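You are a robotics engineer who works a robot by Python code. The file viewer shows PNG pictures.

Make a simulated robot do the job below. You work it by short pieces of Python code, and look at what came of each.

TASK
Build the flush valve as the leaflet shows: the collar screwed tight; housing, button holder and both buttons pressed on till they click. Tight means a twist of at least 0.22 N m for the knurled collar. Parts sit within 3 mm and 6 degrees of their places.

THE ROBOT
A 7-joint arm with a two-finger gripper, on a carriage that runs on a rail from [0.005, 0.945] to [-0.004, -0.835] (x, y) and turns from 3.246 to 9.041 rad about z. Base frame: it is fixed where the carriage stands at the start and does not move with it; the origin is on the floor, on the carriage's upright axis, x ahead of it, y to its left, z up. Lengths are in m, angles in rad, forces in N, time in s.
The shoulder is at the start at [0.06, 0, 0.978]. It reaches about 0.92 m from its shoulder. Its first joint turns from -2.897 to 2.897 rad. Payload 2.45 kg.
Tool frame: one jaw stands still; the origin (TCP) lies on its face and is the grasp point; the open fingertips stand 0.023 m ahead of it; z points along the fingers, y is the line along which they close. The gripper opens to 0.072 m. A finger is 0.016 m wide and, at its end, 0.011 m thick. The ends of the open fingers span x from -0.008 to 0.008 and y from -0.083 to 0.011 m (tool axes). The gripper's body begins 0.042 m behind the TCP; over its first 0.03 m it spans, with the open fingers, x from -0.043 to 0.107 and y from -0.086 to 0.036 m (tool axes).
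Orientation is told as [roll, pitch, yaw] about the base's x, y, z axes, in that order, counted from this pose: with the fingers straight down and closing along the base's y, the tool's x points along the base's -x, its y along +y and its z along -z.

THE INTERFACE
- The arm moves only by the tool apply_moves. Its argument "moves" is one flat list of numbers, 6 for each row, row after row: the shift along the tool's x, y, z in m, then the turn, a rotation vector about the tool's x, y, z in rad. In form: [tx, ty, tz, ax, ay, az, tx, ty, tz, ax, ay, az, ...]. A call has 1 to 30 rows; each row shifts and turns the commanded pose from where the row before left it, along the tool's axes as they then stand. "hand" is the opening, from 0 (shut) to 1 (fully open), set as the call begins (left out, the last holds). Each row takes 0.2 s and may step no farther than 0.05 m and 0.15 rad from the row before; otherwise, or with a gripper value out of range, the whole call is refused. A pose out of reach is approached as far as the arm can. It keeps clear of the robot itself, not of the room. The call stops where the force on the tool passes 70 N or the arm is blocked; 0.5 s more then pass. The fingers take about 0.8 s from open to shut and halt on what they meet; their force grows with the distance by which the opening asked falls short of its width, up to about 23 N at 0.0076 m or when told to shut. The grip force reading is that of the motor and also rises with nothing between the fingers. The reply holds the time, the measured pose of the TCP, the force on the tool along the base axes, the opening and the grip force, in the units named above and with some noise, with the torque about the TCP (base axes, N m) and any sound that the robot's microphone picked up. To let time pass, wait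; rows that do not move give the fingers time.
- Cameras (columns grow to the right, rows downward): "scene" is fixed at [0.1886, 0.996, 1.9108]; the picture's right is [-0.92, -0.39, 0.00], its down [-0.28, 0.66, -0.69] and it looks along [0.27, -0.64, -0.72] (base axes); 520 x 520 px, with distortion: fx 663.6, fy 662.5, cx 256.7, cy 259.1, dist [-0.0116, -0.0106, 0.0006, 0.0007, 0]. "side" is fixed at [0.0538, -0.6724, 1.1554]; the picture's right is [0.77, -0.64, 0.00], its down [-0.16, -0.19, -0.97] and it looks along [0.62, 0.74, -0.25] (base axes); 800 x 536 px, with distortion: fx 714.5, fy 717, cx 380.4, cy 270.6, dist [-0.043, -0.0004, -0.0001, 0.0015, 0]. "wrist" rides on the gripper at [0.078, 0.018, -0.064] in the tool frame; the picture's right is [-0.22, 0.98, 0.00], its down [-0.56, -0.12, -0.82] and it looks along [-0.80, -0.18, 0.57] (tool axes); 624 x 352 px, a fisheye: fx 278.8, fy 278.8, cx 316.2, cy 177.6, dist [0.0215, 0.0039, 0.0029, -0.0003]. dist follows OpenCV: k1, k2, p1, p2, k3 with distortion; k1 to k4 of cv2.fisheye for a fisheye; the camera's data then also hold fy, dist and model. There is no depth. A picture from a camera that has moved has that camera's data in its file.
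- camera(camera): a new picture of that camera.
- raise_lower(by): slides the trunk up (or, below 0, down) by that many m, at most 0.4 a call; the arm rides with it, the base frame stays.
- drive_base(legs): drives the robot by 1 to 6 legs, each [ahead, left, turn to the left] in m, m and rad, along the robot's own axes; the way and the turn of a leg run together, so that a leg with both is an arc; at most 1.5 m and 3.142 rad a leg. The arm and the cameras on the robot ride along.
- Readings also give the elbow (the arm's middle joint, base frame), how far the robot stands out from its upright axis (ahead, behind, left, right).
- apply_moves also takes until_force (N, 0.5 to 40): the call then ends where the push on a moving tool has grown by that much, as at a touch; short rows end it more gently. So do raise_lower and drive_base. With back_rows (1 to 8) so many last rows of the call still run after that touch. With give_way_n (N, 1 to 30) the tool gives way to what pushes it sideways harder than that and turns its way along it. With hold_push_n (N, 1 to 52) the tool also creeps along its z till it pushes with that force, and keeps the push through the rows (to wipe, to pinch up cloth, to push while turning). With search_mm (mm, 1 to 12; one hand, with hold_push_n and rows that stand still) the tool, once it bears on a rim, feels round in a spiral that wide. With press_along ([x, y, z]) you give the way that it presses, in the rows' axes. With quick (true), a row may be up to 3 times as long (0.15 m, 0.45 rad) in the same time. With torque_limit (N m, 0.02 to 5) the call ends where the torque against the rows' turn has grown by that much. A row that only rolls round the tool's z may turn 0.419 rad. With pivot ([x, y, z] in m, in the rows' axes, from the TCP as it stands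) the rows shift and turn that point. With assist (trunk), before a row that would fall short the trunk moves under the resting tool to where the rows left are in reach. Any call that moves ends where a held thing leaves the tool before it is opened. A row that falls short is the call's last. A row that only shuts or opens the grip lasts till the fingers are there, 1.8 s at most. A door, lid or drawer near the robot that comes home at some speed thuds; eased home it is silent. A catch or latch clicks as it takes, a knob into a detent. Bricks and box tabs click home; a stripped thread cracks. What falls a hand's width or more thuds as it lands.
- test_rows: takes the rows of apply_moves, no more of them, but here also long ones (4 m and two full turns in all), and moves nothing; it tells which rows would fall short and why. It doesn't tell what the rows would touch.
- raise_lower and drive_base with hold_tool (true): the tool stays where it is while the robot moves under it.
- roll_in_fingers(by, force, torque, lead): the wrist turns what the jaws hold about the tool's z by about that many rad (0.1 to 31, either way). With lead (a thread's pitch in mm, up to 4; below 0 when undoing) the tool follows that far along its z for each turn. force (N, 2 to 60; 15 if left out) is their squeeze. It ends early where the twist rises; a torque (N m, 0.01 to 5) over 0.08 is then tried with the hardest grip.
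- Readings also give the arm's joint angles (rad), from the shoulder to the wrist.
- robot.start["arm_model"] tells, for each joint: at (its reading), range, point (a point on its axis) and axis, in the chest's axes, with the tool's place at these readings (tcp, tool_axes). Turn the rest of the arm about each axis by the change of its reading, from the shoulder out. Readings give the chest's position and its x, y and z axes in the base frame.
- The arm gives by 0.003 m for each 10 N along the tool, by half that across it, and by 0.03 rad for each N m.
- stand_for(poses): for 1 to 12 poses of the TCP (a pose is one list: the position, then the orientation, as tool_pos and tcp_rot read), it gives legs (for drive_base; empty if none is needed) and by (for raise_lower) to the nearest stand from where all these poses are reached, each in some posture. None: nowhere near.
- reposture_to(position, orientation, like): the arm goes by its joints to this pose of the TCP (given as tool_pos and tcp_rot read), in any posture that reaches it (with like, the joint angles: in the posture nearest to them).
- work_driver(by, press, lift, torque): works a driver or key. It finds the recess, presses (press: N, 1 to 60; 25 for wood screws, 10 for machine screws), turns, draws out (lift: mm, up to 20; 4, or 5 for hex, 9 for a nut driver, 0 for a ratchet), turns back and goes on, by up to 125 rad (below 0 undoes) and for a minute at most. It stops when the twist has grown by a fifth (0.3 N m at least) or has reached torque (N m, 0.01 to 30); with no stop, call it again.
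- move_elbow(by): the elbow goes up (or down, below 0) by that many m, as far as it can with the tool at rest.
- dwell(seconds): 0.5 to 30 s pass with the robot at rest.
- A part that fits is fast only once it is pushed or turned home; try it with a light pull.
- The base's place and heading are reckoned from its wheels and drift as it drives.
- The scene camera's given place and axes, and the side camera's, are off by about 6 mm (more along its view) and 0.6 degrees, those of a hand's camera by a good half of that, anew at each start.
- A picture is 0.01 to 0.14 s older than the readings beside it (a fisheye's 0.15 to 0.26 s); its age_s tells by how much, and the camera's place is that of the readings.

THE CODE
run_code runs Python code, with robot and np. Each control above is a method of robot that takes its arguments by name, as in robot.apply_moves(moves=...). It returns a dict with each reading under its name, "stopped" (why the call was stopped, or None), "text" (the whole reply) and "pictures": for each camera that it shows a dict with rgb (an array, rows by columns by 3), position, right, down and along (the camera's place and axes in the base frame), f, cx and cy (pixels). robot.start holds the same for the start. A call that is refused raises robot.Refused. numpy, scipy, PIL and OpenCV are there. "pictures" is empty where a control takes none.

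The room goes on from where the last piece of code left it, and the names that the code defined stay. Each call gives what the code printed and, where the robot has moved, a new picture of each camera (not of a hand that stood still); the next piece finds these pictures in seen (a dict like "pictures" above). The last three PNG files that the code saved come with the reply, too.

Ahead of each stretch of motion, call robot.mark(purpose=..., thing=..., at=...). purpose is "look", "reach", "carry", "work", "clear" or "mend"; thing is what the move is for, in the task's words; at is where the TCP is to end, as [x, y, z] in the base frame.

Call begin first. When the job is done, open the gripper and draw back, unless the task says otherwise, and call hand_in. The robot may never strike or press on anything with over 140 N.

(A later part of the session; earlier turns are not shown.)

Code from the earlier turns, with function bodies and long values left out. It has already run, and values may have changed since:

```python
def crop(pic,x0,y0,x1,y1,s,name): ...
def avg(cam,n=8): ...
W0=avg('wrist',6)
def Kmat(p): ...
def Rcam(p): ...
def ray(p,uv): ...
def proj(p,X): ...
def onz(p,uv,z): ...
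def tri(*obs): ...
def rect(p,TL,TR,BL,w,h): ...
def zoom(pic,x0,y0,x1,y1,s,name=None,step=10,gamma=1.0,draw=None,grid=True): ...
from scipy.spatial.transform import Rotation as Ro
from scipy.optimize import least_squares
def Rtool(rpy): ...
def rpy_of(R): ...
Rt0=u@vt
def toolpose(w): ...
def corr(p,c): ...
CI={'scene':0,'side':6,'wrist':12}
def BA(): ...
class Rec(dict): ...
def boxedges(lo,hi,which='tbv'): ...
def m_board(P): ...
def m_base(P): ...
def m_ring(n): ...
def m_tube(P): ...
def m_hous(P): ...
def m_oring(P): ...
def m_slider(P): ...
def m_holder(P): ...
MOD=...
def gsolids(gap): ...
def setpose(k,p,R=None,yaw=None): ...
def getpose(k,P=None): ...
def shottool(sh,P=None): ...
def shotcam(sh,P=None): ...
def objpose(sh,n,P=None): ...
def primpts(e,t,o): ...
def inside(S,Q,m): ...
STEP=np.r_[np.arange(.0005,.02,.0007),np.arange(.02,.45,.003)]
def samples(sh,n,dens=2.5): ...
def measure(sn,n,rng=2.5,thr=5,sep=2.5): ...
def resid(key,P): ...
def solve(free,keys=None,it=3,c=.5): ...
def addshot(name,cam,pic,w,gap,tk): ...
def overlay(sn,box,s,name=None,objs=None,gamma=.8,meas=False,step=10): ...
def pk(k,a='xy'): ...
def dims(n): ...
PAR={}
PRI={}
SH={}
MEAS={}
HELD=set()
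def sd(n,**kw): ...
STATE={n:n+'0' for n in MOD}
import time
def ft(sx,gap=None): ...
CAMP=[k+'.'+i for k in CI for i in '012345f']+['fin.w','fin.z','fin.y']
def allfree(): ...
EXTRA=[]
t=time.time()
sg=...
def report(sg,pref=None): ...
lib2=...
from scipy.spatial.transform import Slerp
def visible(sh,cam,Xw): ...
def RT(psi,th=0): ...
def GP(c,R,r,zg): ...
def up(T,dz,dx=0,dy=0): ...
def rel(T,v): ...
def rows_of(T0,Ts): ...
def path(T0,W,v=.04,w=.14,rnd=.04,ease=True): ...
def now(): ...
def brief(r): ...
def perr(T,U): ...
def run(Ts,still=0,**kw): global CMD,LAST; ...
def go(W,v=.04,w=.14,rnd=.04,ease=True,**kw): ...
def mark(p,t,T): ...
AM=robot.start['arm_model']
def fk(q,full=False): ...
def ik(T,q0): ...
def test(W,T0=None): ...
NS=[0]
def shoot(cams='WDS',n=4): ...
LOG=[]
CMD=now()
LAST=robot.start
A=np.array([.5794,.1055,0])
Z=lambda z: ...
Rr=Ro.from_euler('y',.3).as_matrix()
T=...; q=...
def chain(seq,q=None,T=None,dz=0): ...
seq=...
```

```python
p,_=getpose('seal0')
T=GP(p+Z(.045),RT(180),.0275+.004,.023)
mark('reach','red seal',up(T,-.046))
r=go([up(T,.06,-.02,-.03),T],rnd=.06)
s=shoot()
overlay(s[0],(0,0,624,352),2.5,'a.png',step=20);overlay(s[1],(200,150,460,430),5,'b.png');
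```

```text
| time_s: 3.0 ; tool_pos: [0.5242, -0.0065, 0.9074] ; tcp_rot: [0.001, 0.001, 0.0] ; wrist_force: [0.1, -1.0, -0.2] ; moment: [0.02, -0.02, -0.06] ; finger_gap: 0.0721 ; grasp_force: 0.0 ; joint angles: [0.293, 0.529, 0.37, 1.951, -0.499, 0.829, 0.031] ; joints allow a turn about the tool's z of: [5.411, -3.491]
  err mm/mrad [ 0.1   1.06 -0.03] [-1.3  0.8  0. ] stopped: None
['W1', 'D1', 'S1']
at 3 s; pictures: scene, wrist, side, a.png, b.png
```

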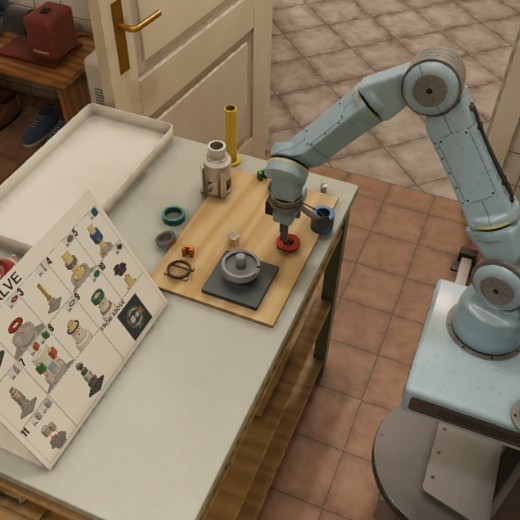

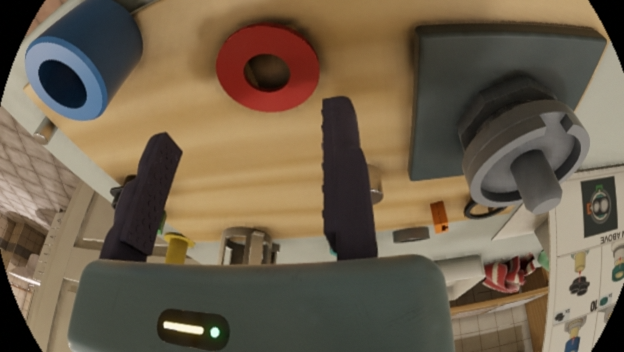

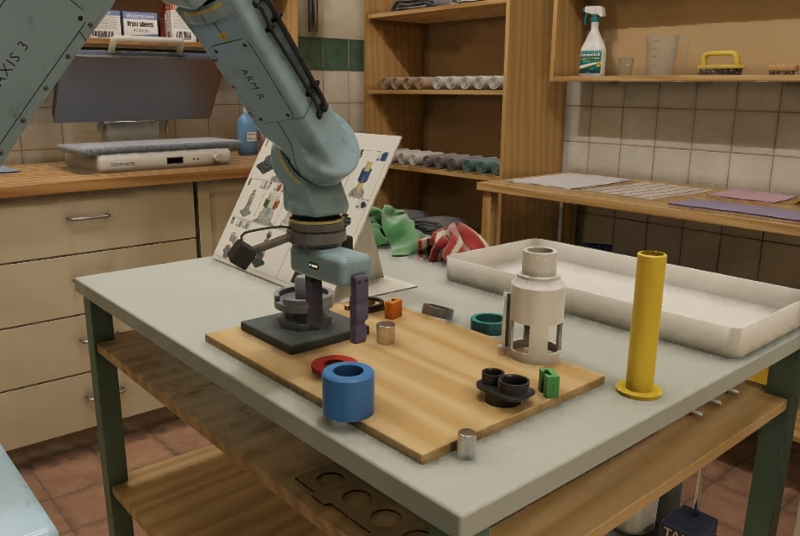

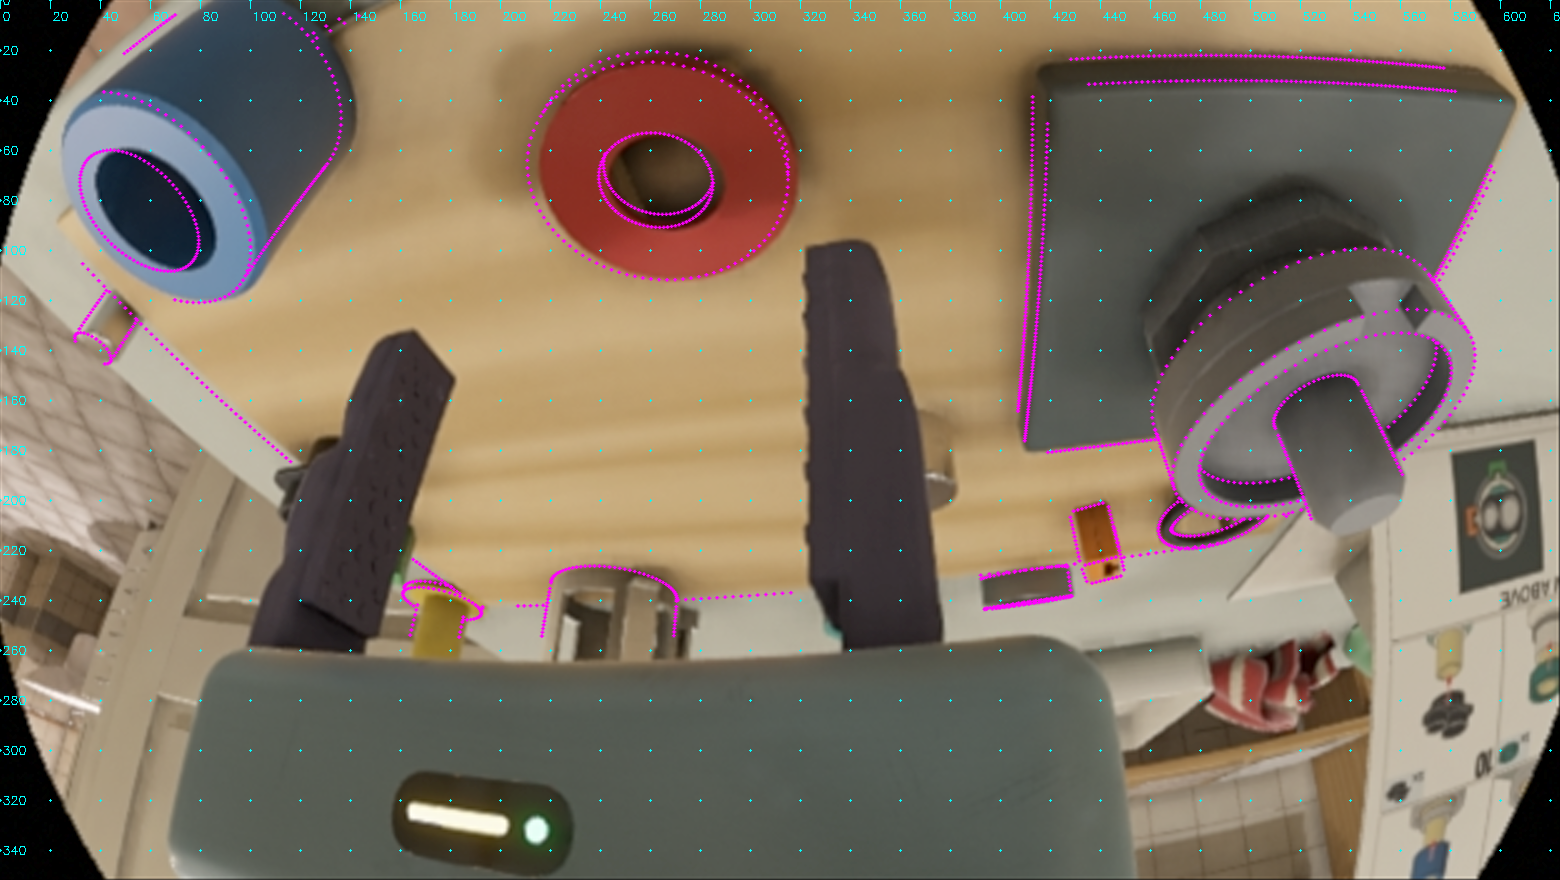

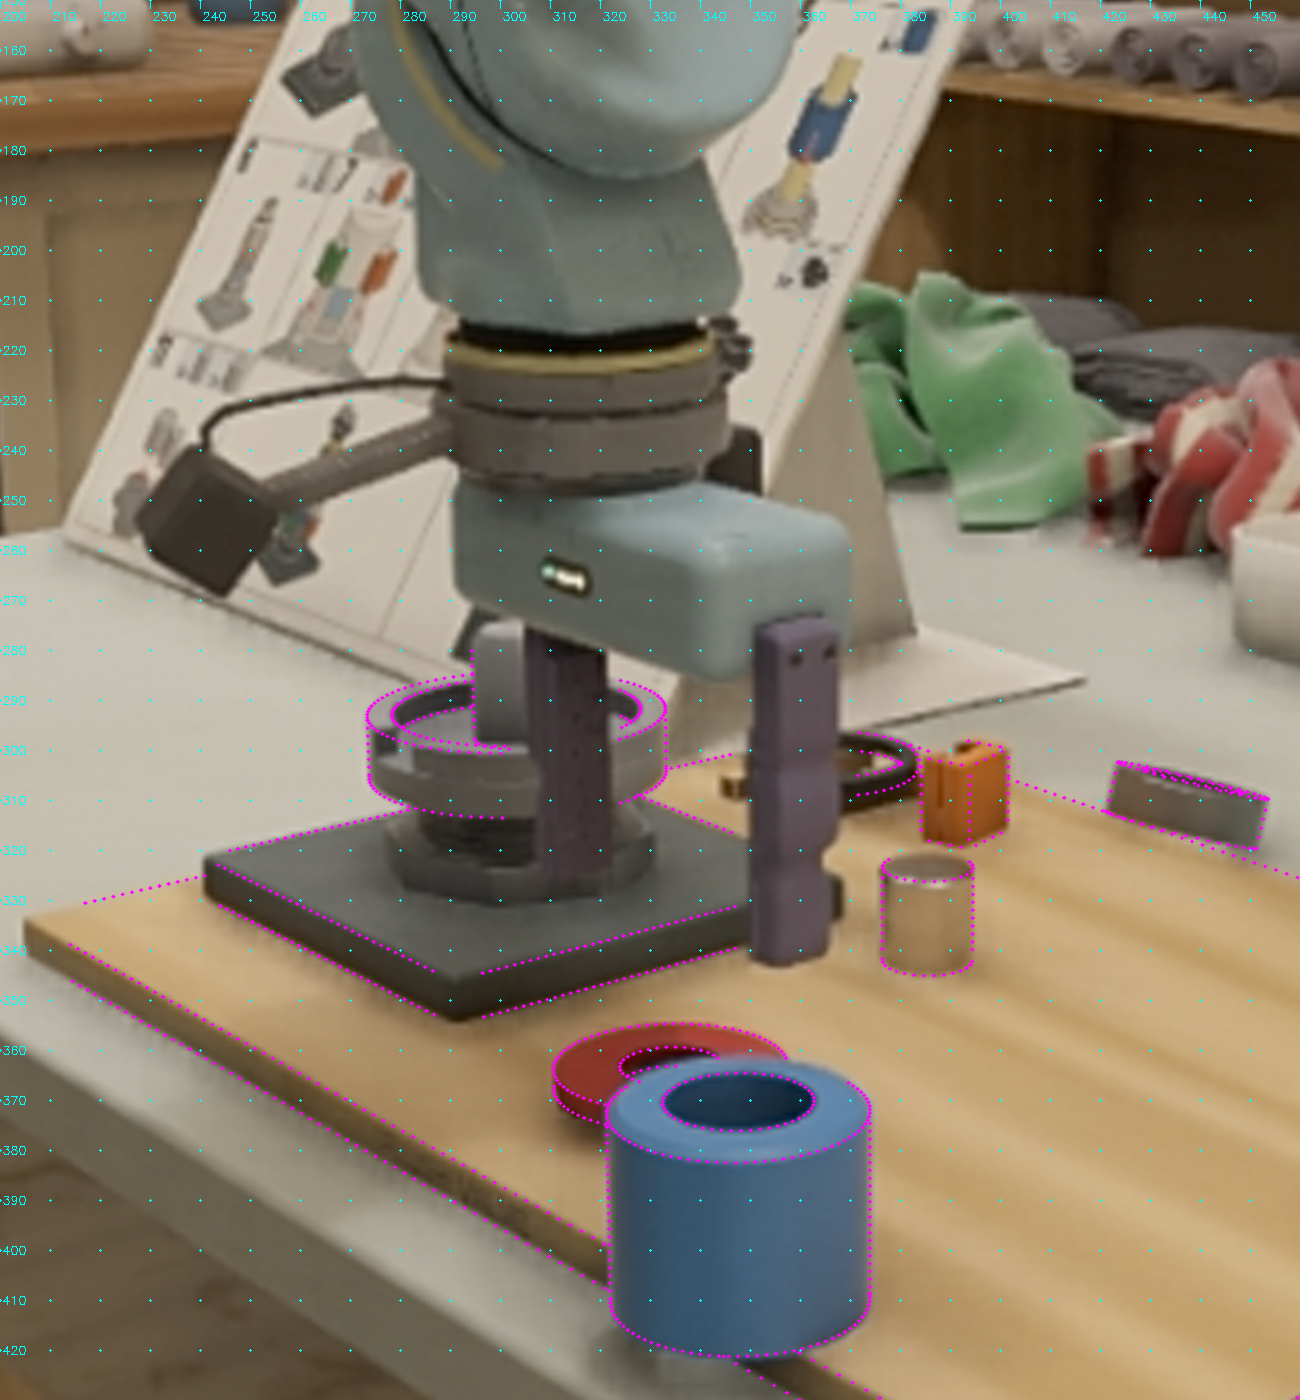

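```python
lib3=r'''
def m_fing(sg,y0):
    def f(P):
        w,z,y=P['fin.w'],P['fin.z'],y0+sg*P['fin.y']
        E=[('l',(w,y,-.03),(w,y,z)),('l',(-w,y,-.03),(-w,y,z)),('l',(-w,y,z),(w,y,z)),('l',(w,y,z),(w,y+sg*.004,z)),('l',(-w,y,z),(-w,y+sg*.004,z))]
        b=lambda t,z1:('box',(-w,min(y,y+sg*t),-.045),(w,max(y,y+sg*t),z1))
        return E,[b(.0105,z),b(.015,.002)]
    return f
MOD['ffix']=m_fing(1,0);MOD['fmov']=m_fing(-1,-.072)
FING=[False]
def gsolids(gap):
    G=[('box',(-.0095,-.001,-.045),(.0095,.017,.0245)),('box',(-.0095,-gap-.017,-.06),(.0095,-gap+.001,.0245)),('box',(-.022,-.08,-.082),(.022,.037,-.041)),('cyl',0,0,-.3,-.08,.05,0),('box',(.07,0,-.095),(.11,.038,-.05)),('box',(-.045,-.01,-.1),(0,.03,-.048)),('box',(0,0,-.1),(.09,.025,-.07))]
    if FING[0]=='ffix':G[0]=G[1]
    if FING[0]=='fmov':G[1]=G[0]
    return G
if '_samples' not in globals(): _samples=samples
def samples(sh,n,dens=2.5):
    FING[0]=n
    return _samples(sh,n,dens)
def addfing(sh):
    sh['objs']['ffix']='fing'
    if sh['gap']>.0715: sh['objs']['fmov']='fing'
def shoot(cams='WDS',n=4):
    NS[0]+=1;i=NS[0];w=avg('wrist',n+2);gap=LAST['finger_gap'];out=[]
    for c in cams:
        cam={'W':'wrist','D':'side','S':'scene'}[c];addshot(c+str(i),cam,w if c=='W' else avg(cam,3),w,gap,'t%d'%i);out.append(c+str(i));addfing(SH[out[-1]])
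    print(out);return out
def rms(keys=None):
    o={}
    for k in keys or MEAS:
        if k in MEAS: r=resid(k,PAR);o.setdefault(k[0],[]).append('%s %.2f/%d'%(k[1],np.median(abs(r)),len(r)))
    for s in o: print(s,', '.join(o[s]))
def tkeys(sn): return [SH[sn]['tk']+'/%d'%i for i in range(6)]
def loosefit(sn,objs,rngs=(7,4,2)):
    K=tkeys(sn);old={k:PRI[k] for k in K}
    for i,k in enumerate(K): PRI[k]=(0,.003 if i<3 else .01)
    for rng in rngs:
        for n in objs: measure(sn,n,rng,sep=max(2.5,rng*.7))
        solve(K,[(sn,n) for n in objs],c=max(.5,rng/3))
    print('loose',np.round([PAR[k]*1000 for k in K],2));PRI.update(old)
'''
open('lib3.py','w').write(lib3);exec(lib3)
setpose('fing',(0,0,0));HELD.add('fing')
for sh in SH.values(): addfing(sh)
PARTS=list(STATE)
loosefit('W1',PARTS)
for n in PARTS: measure('W0',n,1.5)
for sn in('W0','D0','D1'):
    for n in('ffix','fmov'): measure(sn,n,2.5)
sg=solve(allfree(),c=2);sg=solve(allfree())
for sn in('W0','D0','S0','W1'):
    for n in PARTS: measure(sn,n,1.5)
for sn in('W0','D0','D1'):
    for n in('ffix','fmov'): measure(sn,n,2)
sg=solve(allfree());report(sg);rms()
overlay('W1',(0,0,624,352),2.5,'a.png',step=20);overlay('D1',(280,240,400,360),8,'b.png',objs=['ffix','fmov'],meas=True);overlay('W0',(100,80,400,280),5,'c.png',objs=['ffix','fmov'],meas=True,gamma=.6);
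```

```text
loose [-1.79 -1.59  1.9  -0.83  2.14 -0.92]

scene: 0=-0.0011(2.3) 1=-0.0026(2.0) 2=0.0001(4.4) 3=-0.0046(1.4) 4=0.0132(1.5) 5=-0.0074(0.9) f=-0.0010(2.6) 
side: 0=0.0023(0.5) 1=-0.0016(0.6) 2=-0.0100(1.6) 3=-0.0008(0.5) 4=0.0065(0.7) 5=-0.0008(0.5) f=-0.0002(2.0) 
wrist: 0=-0.0031(0.1) 1=0.0008(0.4) 2=0.0059(0.4) 3=-0.0012(0.8) 4=0.0023(0.9) 5=-0.0101(0.6) f=0.0015(1.1) 
fin: w=0.0077(0.1) z=0.0230(0.5) y=0.0008(0.1) 
board0: x=0.6202(0.4) y=-0.0284(0.3) z=0.8289(0.5) c=0.0007(1.3) 
base0: x=0.5806(0.3) y=0.1079(0.3) z=0.0021(0.2) c=-0.0076(2.2) 
float0: x=0.4741(0.2) y=-0.1290(0.2) 
hous0: x=0.7566(0.4) y=-0.1528(0.4) 
tube0: x=0.7801(0.5) y=-0.2881(0.5) 
bigb0: x=0.6431(0.4) y=0.0067(0.3) 
smallb0: x=0.5137(0.3) y=-0.2619(0.3) 
collar0: x=0.8160(0.6) y=-0.0262(0.5) 
holder0: x=0.6210(0.5) y=-0.2161(0.4) c=-0.0020(33.8) 
green0: x=0.6717(0.4) y=-0.2386(0.4) c=-0.0847(16.7) 
orange0: x=0.7226(0.5) y=0.0820(0.5) c=-0.0199(24.5) 
seal0: x=0.5247(0.3) y=-0.0373(0.2) z=0.8374(0.6) 
oring0: x=0.7161(0.5) y=0.1372(0.5) z=0.8370(0.6) 
ring0: x=0.7889(0.6) y=0.0572(0.4) z=0.8234(0.6) a=-0.0170(9.3) b=0.0741(11.1) 
board: w=0.2997(0.5) l=0.4401(0.6) h=0.0107(0.1) 
base: w=0.1289(0.2) hp=0.0118(0.2) ro=0.0409(0.1) ri=0.0342(0.1) hr=0.0570(0.2) hf=0.0493(0.2) hb=0.0393(0.2) rs=0.0119(0.1) 
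seal: ro=0.0278(0.1) ri=0.0125(0.1) h=0.0049(0.3) 
ring: ro=0.0236(0.1) ri=0.0157(0.2) h=0.0154(0.3) 
float: ro=0.0274(0.1) ri=0.0159(0.1) h=0.0464(0.1) 
collar: ro=0.0278(0.2) ri=0.0217(0.4) h=0.0166(0.4) 
bigb: ro=0.0120(0.1) h=0.0274(0.3) 
smallb: ro=0.0086(0.1) h=0.0261(0.2) 
tube: ro=0.0153(0.1) ri=0.0118(0.3) h=0.1653(0.3) rf=0.0261(0.2) hf=0.0039(0.3) 
hous: ro=0.0332(0.1) rn=0.0207(0.2) ri=0.0154(0.3) h=0.1381(0.2) hs=0.0955(0.2) 
oring: R=0.0245(0.2) r=0.0029(0.1) 
sl: w=0.0229(0.3) d=0.0158(0.3) h=0.0256(0.2) 
holder: h=0.0291(0.3) xs=0.0159(0.3) xb=-0.0131(0.3) rs=0.0089(0.3) rb=0.0129(0.2) t=0.0033(0.2) ro=0.0202(0.2) 
t0: 0=0.0001(0.2) 1=0.0000(0.2) 2=0.0001(0.2) 3=-0.0007(0.5) 4=-0.0004(0.6) 5=0.0001(0.6) 
t1: 0=-0.0001(0.2) 1=-0.0000(0.2) 2=-0.0001(0.2) 3=0.0003(0.6) 4=0.0004(0.6) 5=-0.0003(0.6) 
D0 @ 0.13/4, board 0.26/336, base 0.19/185, tube 0.14/151, hous 0.20/138, oring 0.22/57, green 0.29/32, orange 0.22/27, holder 0.24/27, seal 0.16/48, ring 0.20/29, float 0.13/109, collar 0.18/25, bigb 0.19/27, smallb 0.17/34, ffix 0.14/43, fmov 0.25/36
W0 @ 0.89/6, board 0.21/190, base 0.16/132, hous 0.38/81, oring 0.26/27, green 0.23/23, orange 0.25/18, holder 0.07/10, seal 0.14/24, ring 0.25/19, float 0.22/82, collar 0.14/16, bigb 0.23/18, smallb 0.40/18, ffix 0.68/48, fmov 0.14/86, tube 0.18/2
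S0 @ 0.66/2, board 0.12/156, base 0.10/108, tube 0.53/42, hous 0.28/64, green 0.19/14, orange 0.20/10, holder 0.23/10, seal 0.12/19, ring 0.10/23, float 0.16/52, collar 0.14/17, bigb 0.39/14, smallb 0.17/6, oring 0.21/45
W1 board 0.37/121, base 0.19/474, tube 0.28/19, hous 0.21/38, oring 0.32/46, orange 0.29/19, seal 0.17/153, ring 0.18/24, float 0.18/164, smallb 0.10/23, green 0.18/2, bigb 0.34/12
D1 ffix 0.21/34, fmov 0.53/18
at 3 s; pictures: a.png, b.png, c.png
```

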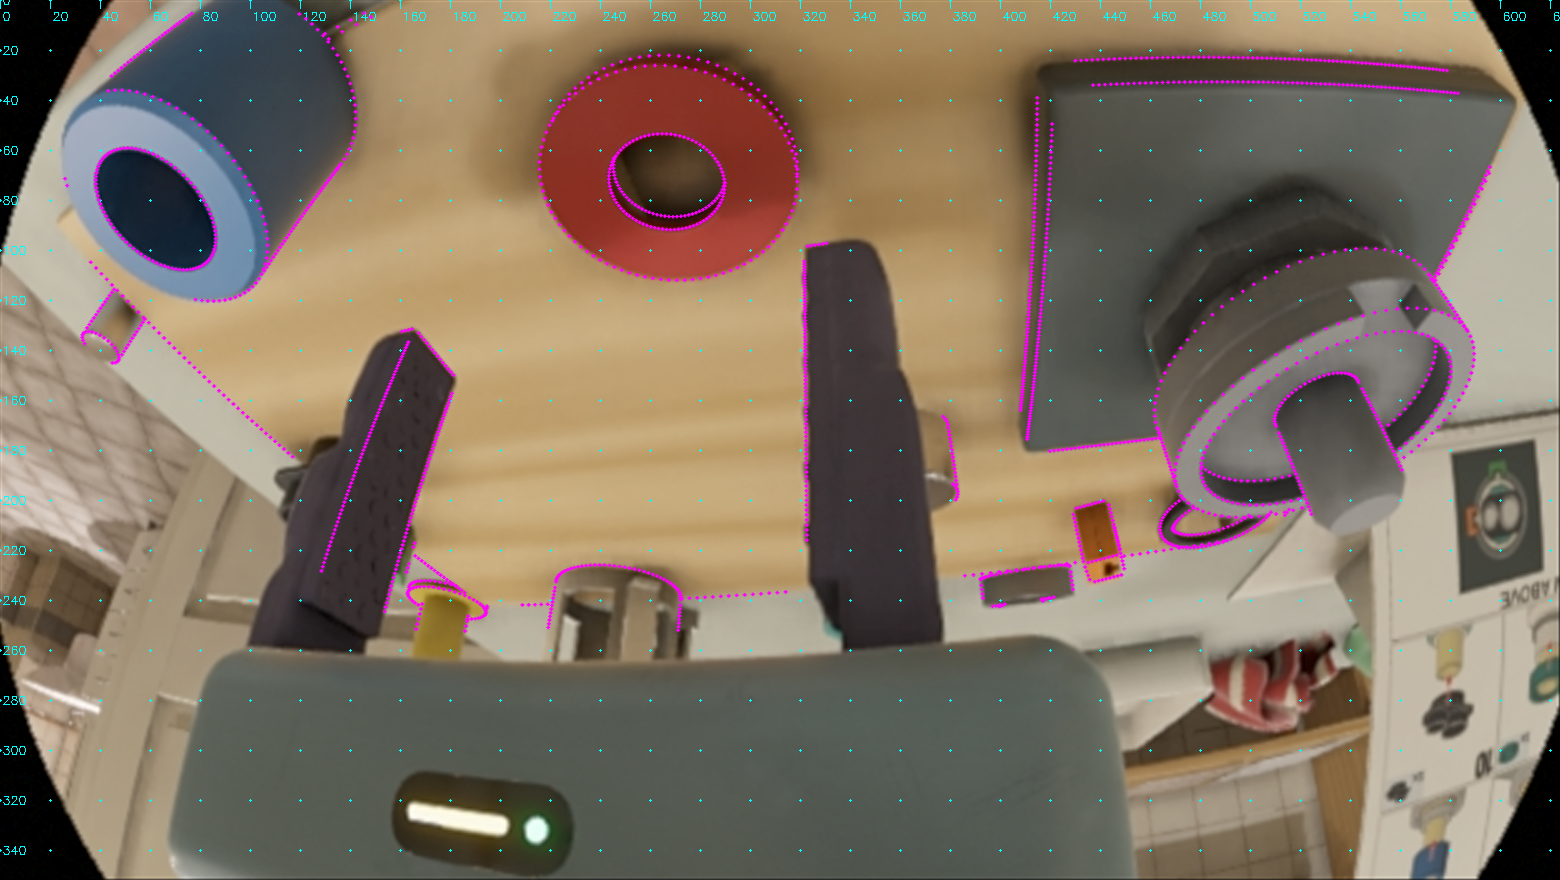

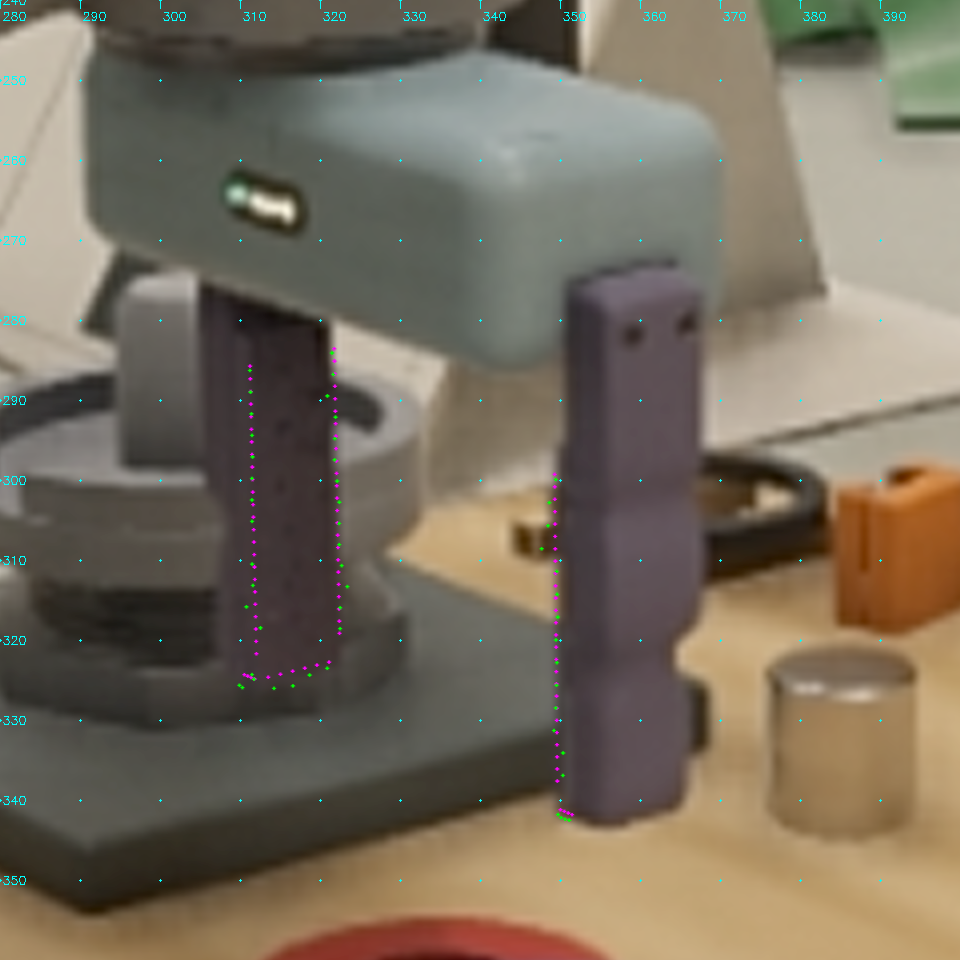

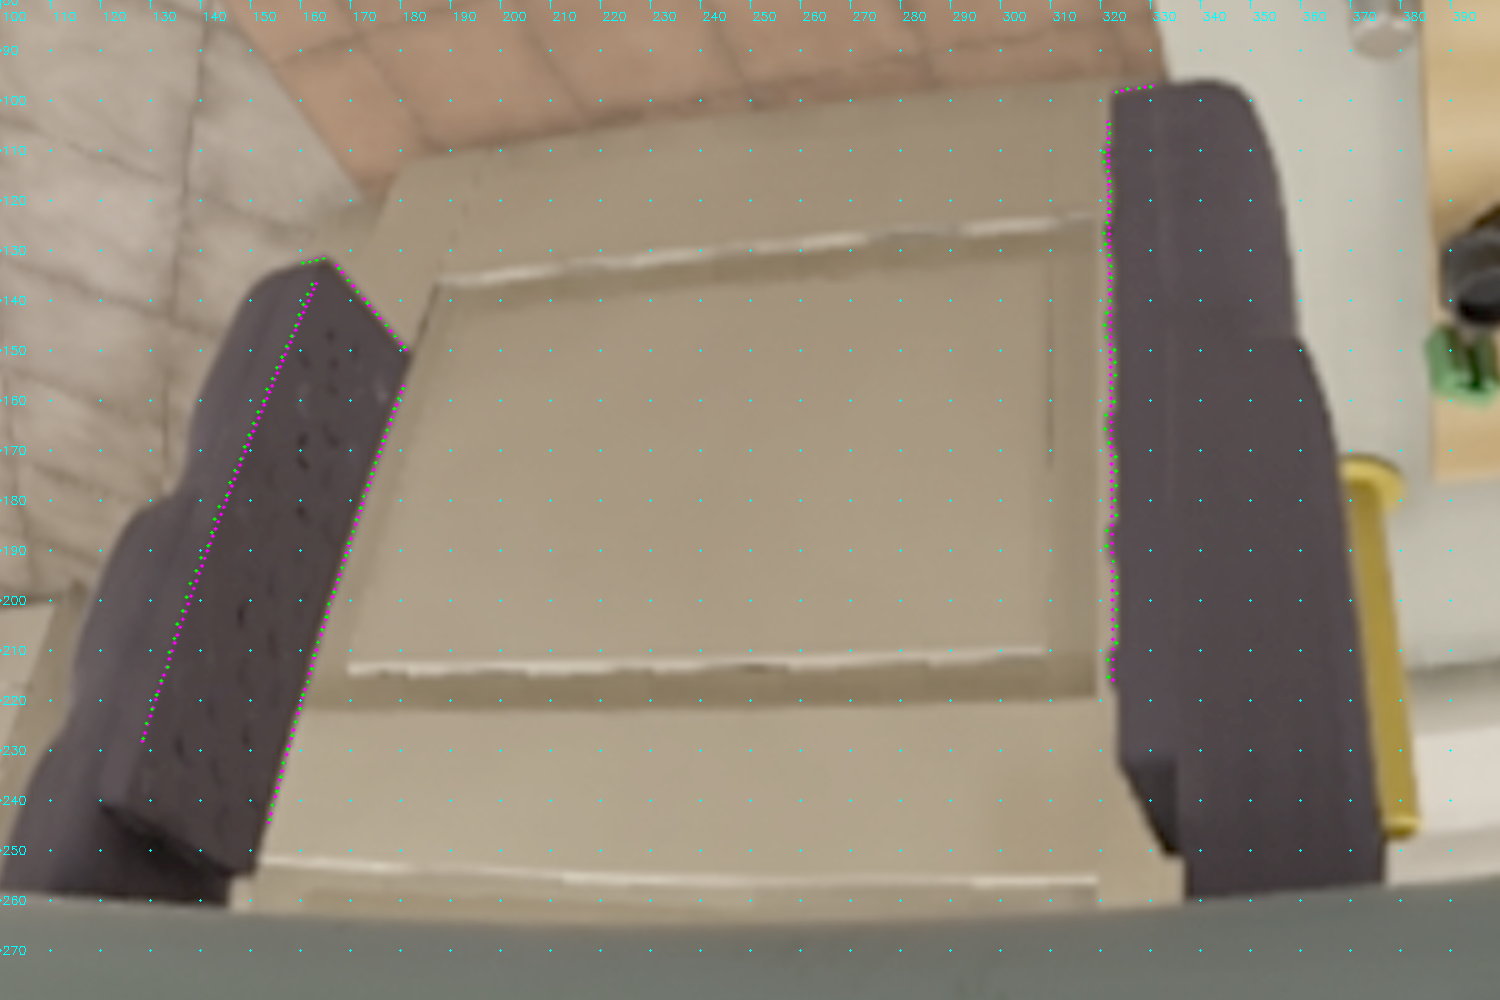

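```python
MEAS[('W0','ffix')]=[g for g in MEAS[('W0','ffix')] if g[0]>=3];MEAS.pop(('W0','@'));PRI['fin.y']=(.0008,.0005)
sg=solve(allfree());report(sg,['wrist','fin','seal','base0','board0'])
p,_=getpose('seal0');ztop=p[2]+PAR['seal.h']
CMD=now()
T=GP((p[0],p[1],ztop-.0062),RT(180),.0278+.0004,.023)
mark('reach','red seal',T)
r=go([rel(T,(0,.003,-.006)),T],v=.02,rnd=.005)
r=run([CMD],hand=(.0555-.007)/.072)
s=shoot('WD')
overlay(s[0],(100,0,624,300),3,'a.png',step=20);
```

```text
wrist: 0=-0.0027(0.2) 1=0.0009(0.4) 2=0.0057(0.4) 3=-0.0011(0.8) 4=0.0016(1.0) 5=-0.0099(0.7) f=0.0015(1.1) 
fin: w=0.0077(0.1) z=0.0230(0.5) y=0.0007(0.1) 
board0: x=0.6202(0.4) y=-0.0283(0.3) z=0.8291(0.5) c=0.0004(1.3) 
base0: x=0.5806(0.4) y=0.1082(0.4) z=0.0021(0.2) c=-0.0081(2.2) 
seal0: x=0.5247(0.3) y=-0.0370(0.2) z=0.8375(0.6) 
seal: ro=0.0279(0.1) ri=0.0125(0.1) h=0.0049(0.3) 
| time_s: 4.5 ; tool_pos: [0.525, -0.0088, 0.86] ; tcp_rot: [0.001, 0.001, 0.0] ; wrist_force: [-0.2, -0.4, -0.3] ; moment: [-0.03, -0.01, 0.03] ; finger_gap: 0.0721 ; grasp_force: 0.0 ; joint angles: [0.262, 0.613, 0.325, 1.983, -0.511, 0.693, 0.106] ; joints allow a turn about the tool's z of: [5.411, -3.491]
  err mm/mrad [-0.39 -0.68  1.79] [-1.  -1.8 -1.1] stopped: None
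| time_s: 5.5 ; tool_pos: [0.5253, -0.0088, 0.86] ; tcp_rot: [0.001, 0.001, 0.0] ; wrist_force: [-0.8, 0.3, 0.9] ; mean force: [0.1, 0.09, -0.3] ; moment: [0.01, 0.0, 0.01] ; finger_gap: 0.0548 ; grasp_force: 18.2 ; joint angles: [0.262, 0.613, 0.325, 1.981, -0.511, 0.693, 0.106] ; joints allow a turn about the tool's z of: [5.411, -3.491]
  err mm/mrad [-0.18 -0.7   1.81] [-1.  -2.  -1.4] stopped: None
['W2', 'D2']
at 6 s; pictures: scene, wrist, side, a.png
```

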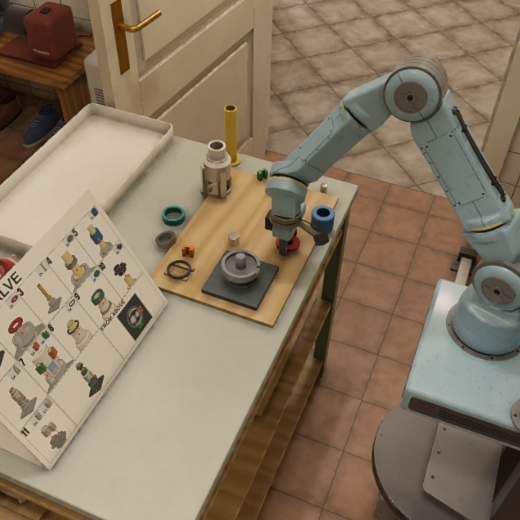

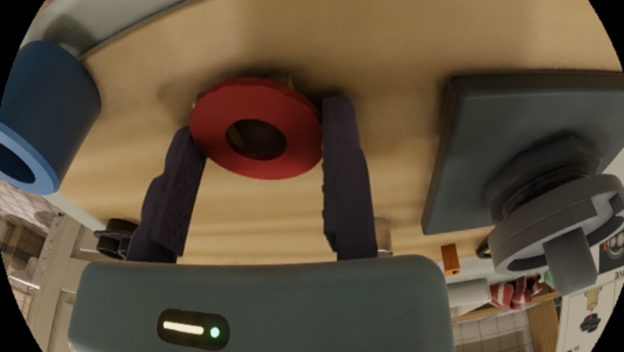

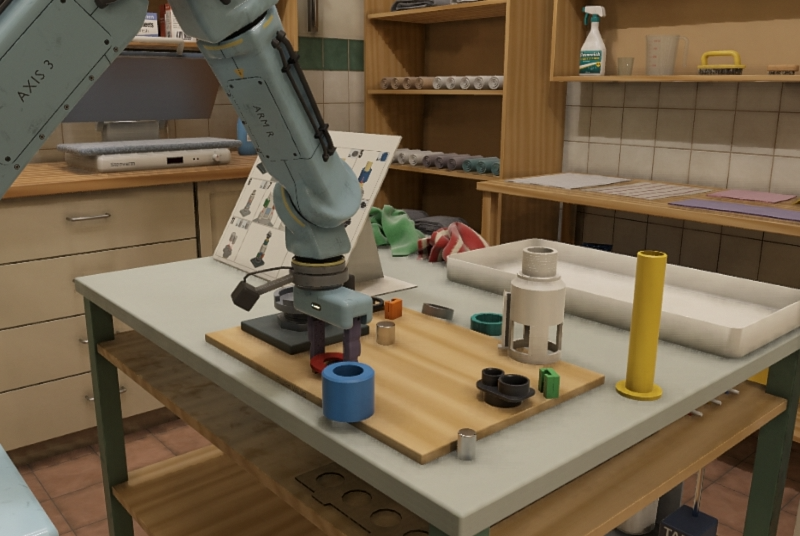

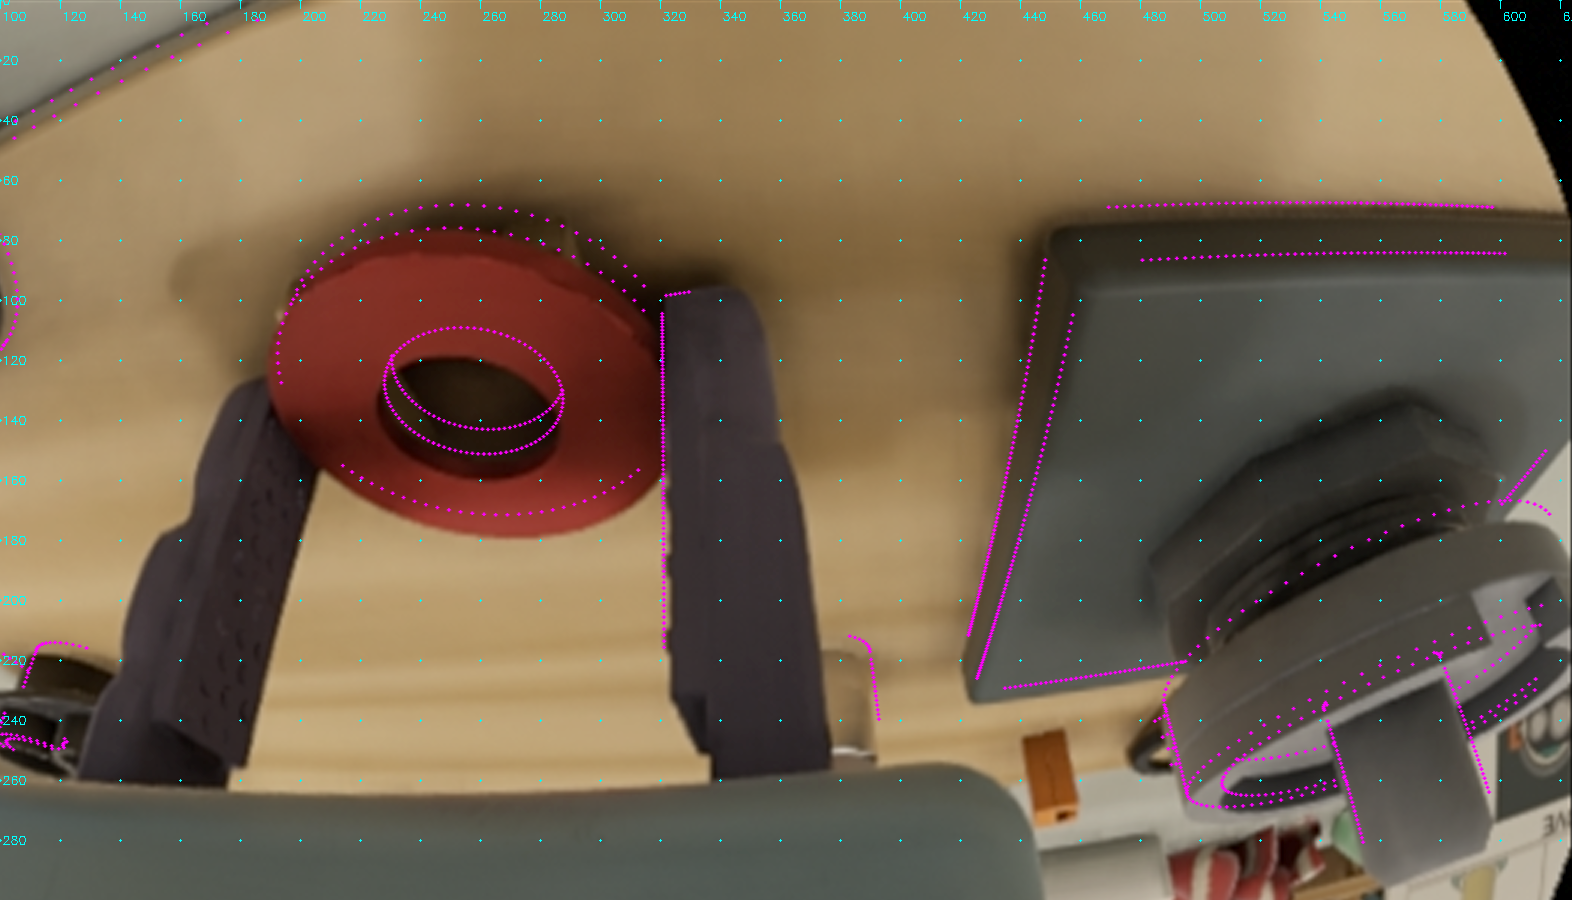

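```python
loosefit('W2',['base','float','board','holder'],(10,6,3,2))
print(rms([('W2',n) for n in('base','float','board','holder')]))
for r,T in [(robot.start,toolpose(W0))]+LOG:
    F=fk(r['joint angles']);print(np.array(r['tool_pos']),T[0],F[0],r['chest position'],r['trunk travel left (down, up)'],rpy_of(T[1]),rpy_of(F[1]))
print(shottool(SH['W2'])[0])
overlay('D2',(280,280,400,400),8,'b.png',objs=['ffix','seal']);overlay('W2',(0,0,624,300),2.5,'a.png',step=20);
print({k:v for k,v in seen['wrist'].items() if k!='rgb'})
```

```text
loose [ 0.26  0.95 -3.54  1.88  1.01  4.87]
W2 base 0.24/330, float 0.35/120, board 0.34/52, holder 0.50/20
None
[ 0.3319 -0.3089  1.1138] [ 0.331  -0.3085  1.114 ] [ 0.3319 -0.3083  1.1145] [-0.0007, 0.0003, 0.9774] [-0.461, 0.129] [-0.0002 -0.0002 -0.0004] [-0.0021 -0.0004  0.0011]
[ 0.5242 -0.0065  0.9074] [ 0.5233 -0.0065  0.9069] [ 0.5243 -0.0065  0.907 ] [-0.0006, 0.0003, 0.9774] [-0.461, 0.129] [-0.0013  0.0008  0.    ] [ 0.0004  0.0008 -0.0013]
[ 0.525  -0.0088  0.86  ] [ 0.5243 -0.0095  0.861 ] [ 0.5243 -0.0085  0.8594] [-0.0008, 0.0003, 0.9774] [-0.461, 0.129] [-0.001  -0.0018 -0.0011] [0.0004 0.0003 0.0003]
[ 0.5253 -0.0088  0.86  ] [ 0.5245 -0.0095  0.8611] [ 0.5251 -0.0086  0.8598] [-0.0007, 0.0003, 0.9774] [-0.461, 0.129] [-0.001  -0.002  -0.0014] [ 0.0004 -0.0016 -0.0001]
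[ 0.5248 -0.0086  0.8575]
{'position': array([0.4457, 0.0083, 0.9248]), 'right': array([0.219 , 0.9757, 0.0008]), 'down': array([ 0.5585, -0.126 ,  0.8199]), 'along': array([ 0.8001, -0.1792, -0.5725]), 'f': 278.8, 'cx': 316.2, 'cy': 177.6, 'fy': 278.8, 'dist': array([ 0.0215,  0.0039,  0.0029, -0.0003]), 'model': 'fisheye', 'age_s': 0.204}
at 6 s; pictures: b.png, a.png
```

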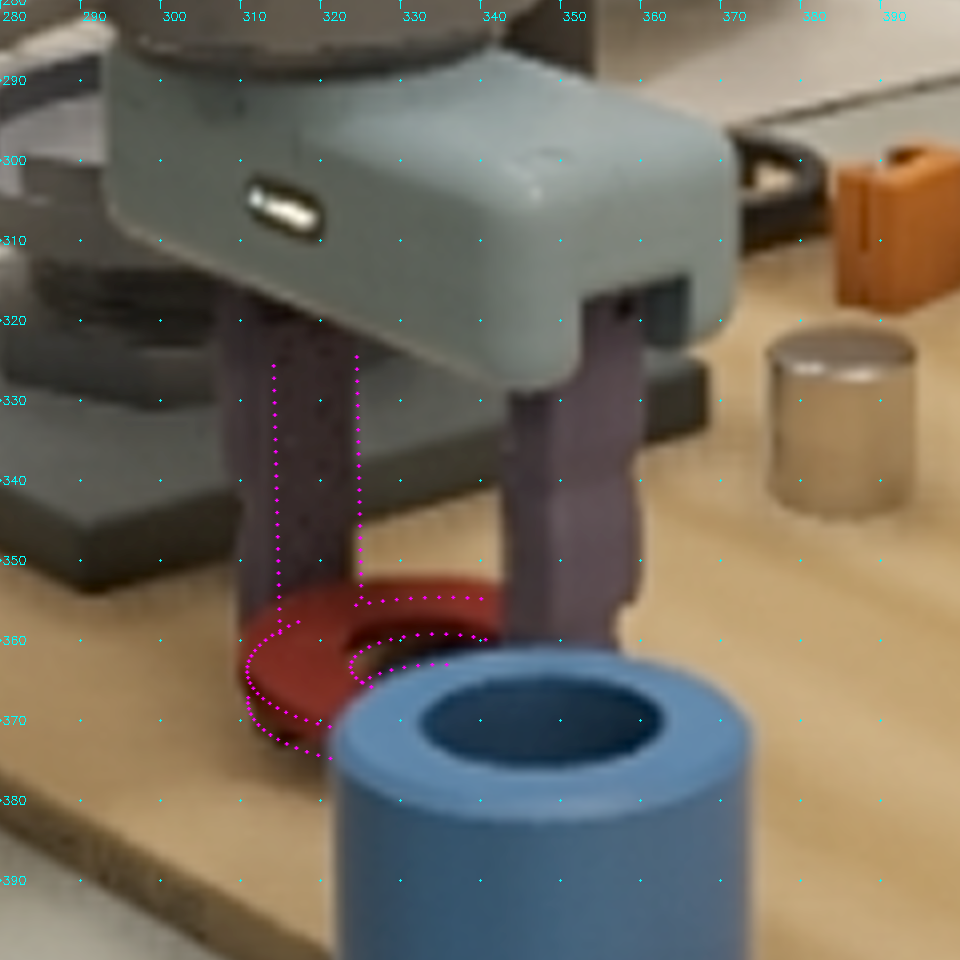

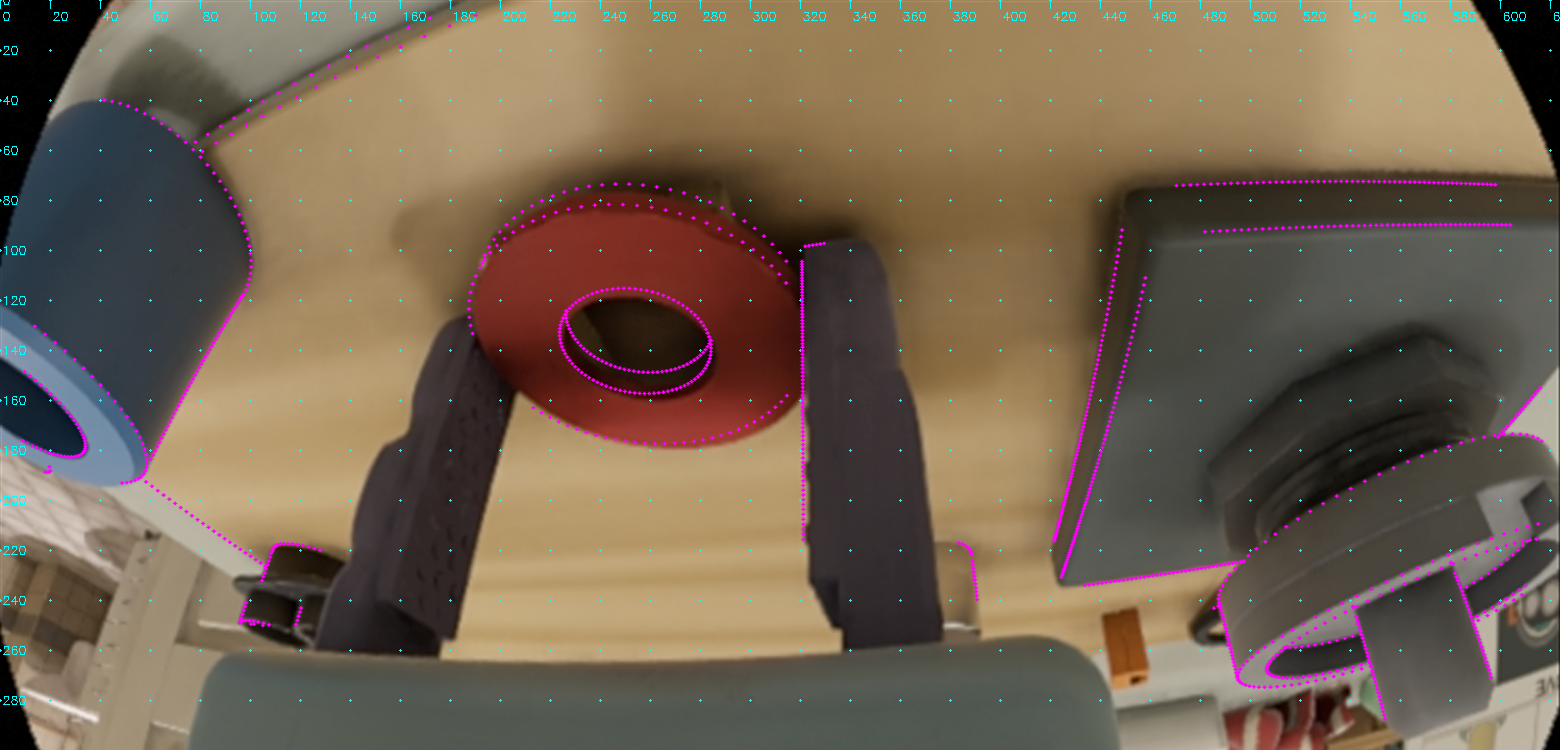

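```python
lib4=r'''
def fused(r,w):
    C=toolpose(w);F=fk(r['joint angles']);F=(F[0]+[0,0,r['chest position'][2]-.9774],F[1])
    p=.5*np.array(r['tool_pos'])+.25*(C[0]+C[1]@np.array([-.0007,0,0]))+.25*F[0]
    return p,Ro.from_matrix([Rtool(r['tcp_rot']),C[1],F[1]]).mean([.5,.25,.25]).as_matrix()
def now(): return fused(LAST,robot.camera(camera='wrist')['pictures']['wrist'])
def addshot(name,cam,pic,w,gap,tk):
    SH[name]=dict(cam=cam,pic=pic,tool=fused(LAST,w),gap=gap,objs=dict(STATE),tk=tk,r=LAST,w=w,cmd=CMD)
    for i in range(6):
        if tk+'/%d'%i not in PAR: PAR[tk+'/%d'%i]=0.;PRI[tk+'/%d'%i]=(0,.0007 if i<3 else .002)
def grab(n,sn):
    p,R=objpose(SH[sn],n);tp,tR=shottool(SH[sn]);setpose(n+'H',tR.T@(p-tp),tR.T@R);HELD.add(n+'H');STATE[n]=n+'H'
def fitobj(n,sns,a='xyzab',rngs=(5,3,1.5),extra=[]):
    k=SH[sns[0]]['objs'][n]
    for rng in rngs:
        for sn in sns: measure(sn,n,rng if sn[0]=='W' else min(rng,2.5),sep=max(2.5,rng*.6) if sn[0]=='W' else 2.5)
        sg=solve(pk(k,a)+extra,[(sn,n) for sn in sns],c=max(.5,rng/3))
    p,R=getpose(k);print(k,p,'axis',R[:,2],'x',R[:,0],'sd',np.round([v*1000 for v in sg.values()],2));rms([(sn,n) for sn in sns])
'''
open('lib4.py','w').write(lib4);exec(lib4)
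for i,rr in((0,robot.start),(1,LOG[0][0]),(2,LOG[2][0])):
    for sn,sh in SH.items():
        if sh['tk']=='t%d'%i: sh['r']=rr;sh['w']=SH['W%d'%i]['pic'];old=shottool(sh) if 'o' not in sh else None;sh['o']=old
    old=SH['W%d'%i]['o']
    for sn,sh in SH.items():
        if sh['tk']=='t%d'%i: sh['tool']=fused(rr,sh['w']);T=sh['tool']
    d=np.r_[old[0]-T[0],Ro.from_matrix(old[1]@T[1].T).as_rotvec()]
    for j in range(6): PAR['t%d/%d'%(i,j)]=d[j];PRI['t%d/%d'%(i,j)]=(0,.0007 if j<3 else .002)
grab('seal','W2')
for sn in('W2','D2'): SH[sn]['objs']['seal']='sealH'
for it in range(2):
    for n in PARTS:
        if n!='seal': measure('W2',n,2.5)
    measure('D2','ffix',2)
    sg=solve(allfree())
report(sg,['wrist','side','fin','seal0','base','board','t0','t1','t2']);rms([k for k in MEAS if k[0][1]=='2'])
fitobj('seal',['W2','D2'])
overlay('D2',(280,280,400,400),8,'b.png',objs=['ffix','seal']);overlay('W2',(0,0,624,300),2.5,'a.png',step=20);
```

```text
side: 0=0.0023(1.1) 1=-0.0029(0.7) 2=-0.0084(2.2) 3=-0.0014(0.6) 4=0.0073(1.4) 5=-0.0008(0.6) f=0.0002(2.2) 
wrist: 0=-0.0031(0.3) 1=0.0008(0.4) 2=0.0062(0.4) 3=-0.0014(1.2) 4=0.0021(1.5) 5=-0.0101(0.9) f=0.0023(1.0) 
fin: w=0.0077(0.1) z=0.0230(0.5) y=0.0006(0.2) 
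board0: x=0.6205(0.6) y=-0.0289(0.5) z=0.8301(0.7) c=0.0001(1.7) 
base0: x=0.5812(0.6) y=0.1070(0.7) z=0.0020(0.2) c=-0.0075(2.2) 
seal0: x=0.5253(0.5) y=-0.0377(0.5) z=0.8386(0.7) 
board: w=0.2990(0.7) l=0.4387(0.9) h=0.0108(0.1) 
base: w=0.1286(0.3) hp=0.0117(0.2) ro=0.0408(0.1) ri=0.0341(0.1) hr=0.0568(0.2) hf=0.0491(0.2) hb=0.0391(0.2) rs=0.0119(0.1) 
t0: 0=0.0001(0.6) 1=0.0007(0.6) 2=0.0008(0.5) 3=-0.0011(1.0) 4=-0.0007(1.2) 5=-0.0004(1.2) 
t1: 0=-0.0003(0.4) 1=-0.0006(0.5) 2=0.0006(0.4) 3=-0.0011(1.0) 4=0.0006(1.2) 5=-0.0001(1.1) 
t2: 0=0.0001(0.4) 1=0.0000(0.5) 2=-0.0015(0.4) 3=-0.0002(1.0) 4=-0.0001(1.2) 5=0.0019(1.2) 
W2 base 0.27/335, float 0.20/120, board 0.19/52, holder 0.39/21, bigb 0.25/10, smallb 0.42/2
D2 ffix 0.37/22
sealH [ 0.0003 -0.0272  0.0181] axis [-0.0089 -0.0628 -0.998 ] x [-1.     -0.0032  0.0091] sd [0.14 0.1  0.13 5.72 4.39]
W2 seal 0.17/145
D2 seal 0.14/30
at 6 s; pictures: b.png, a.png
```

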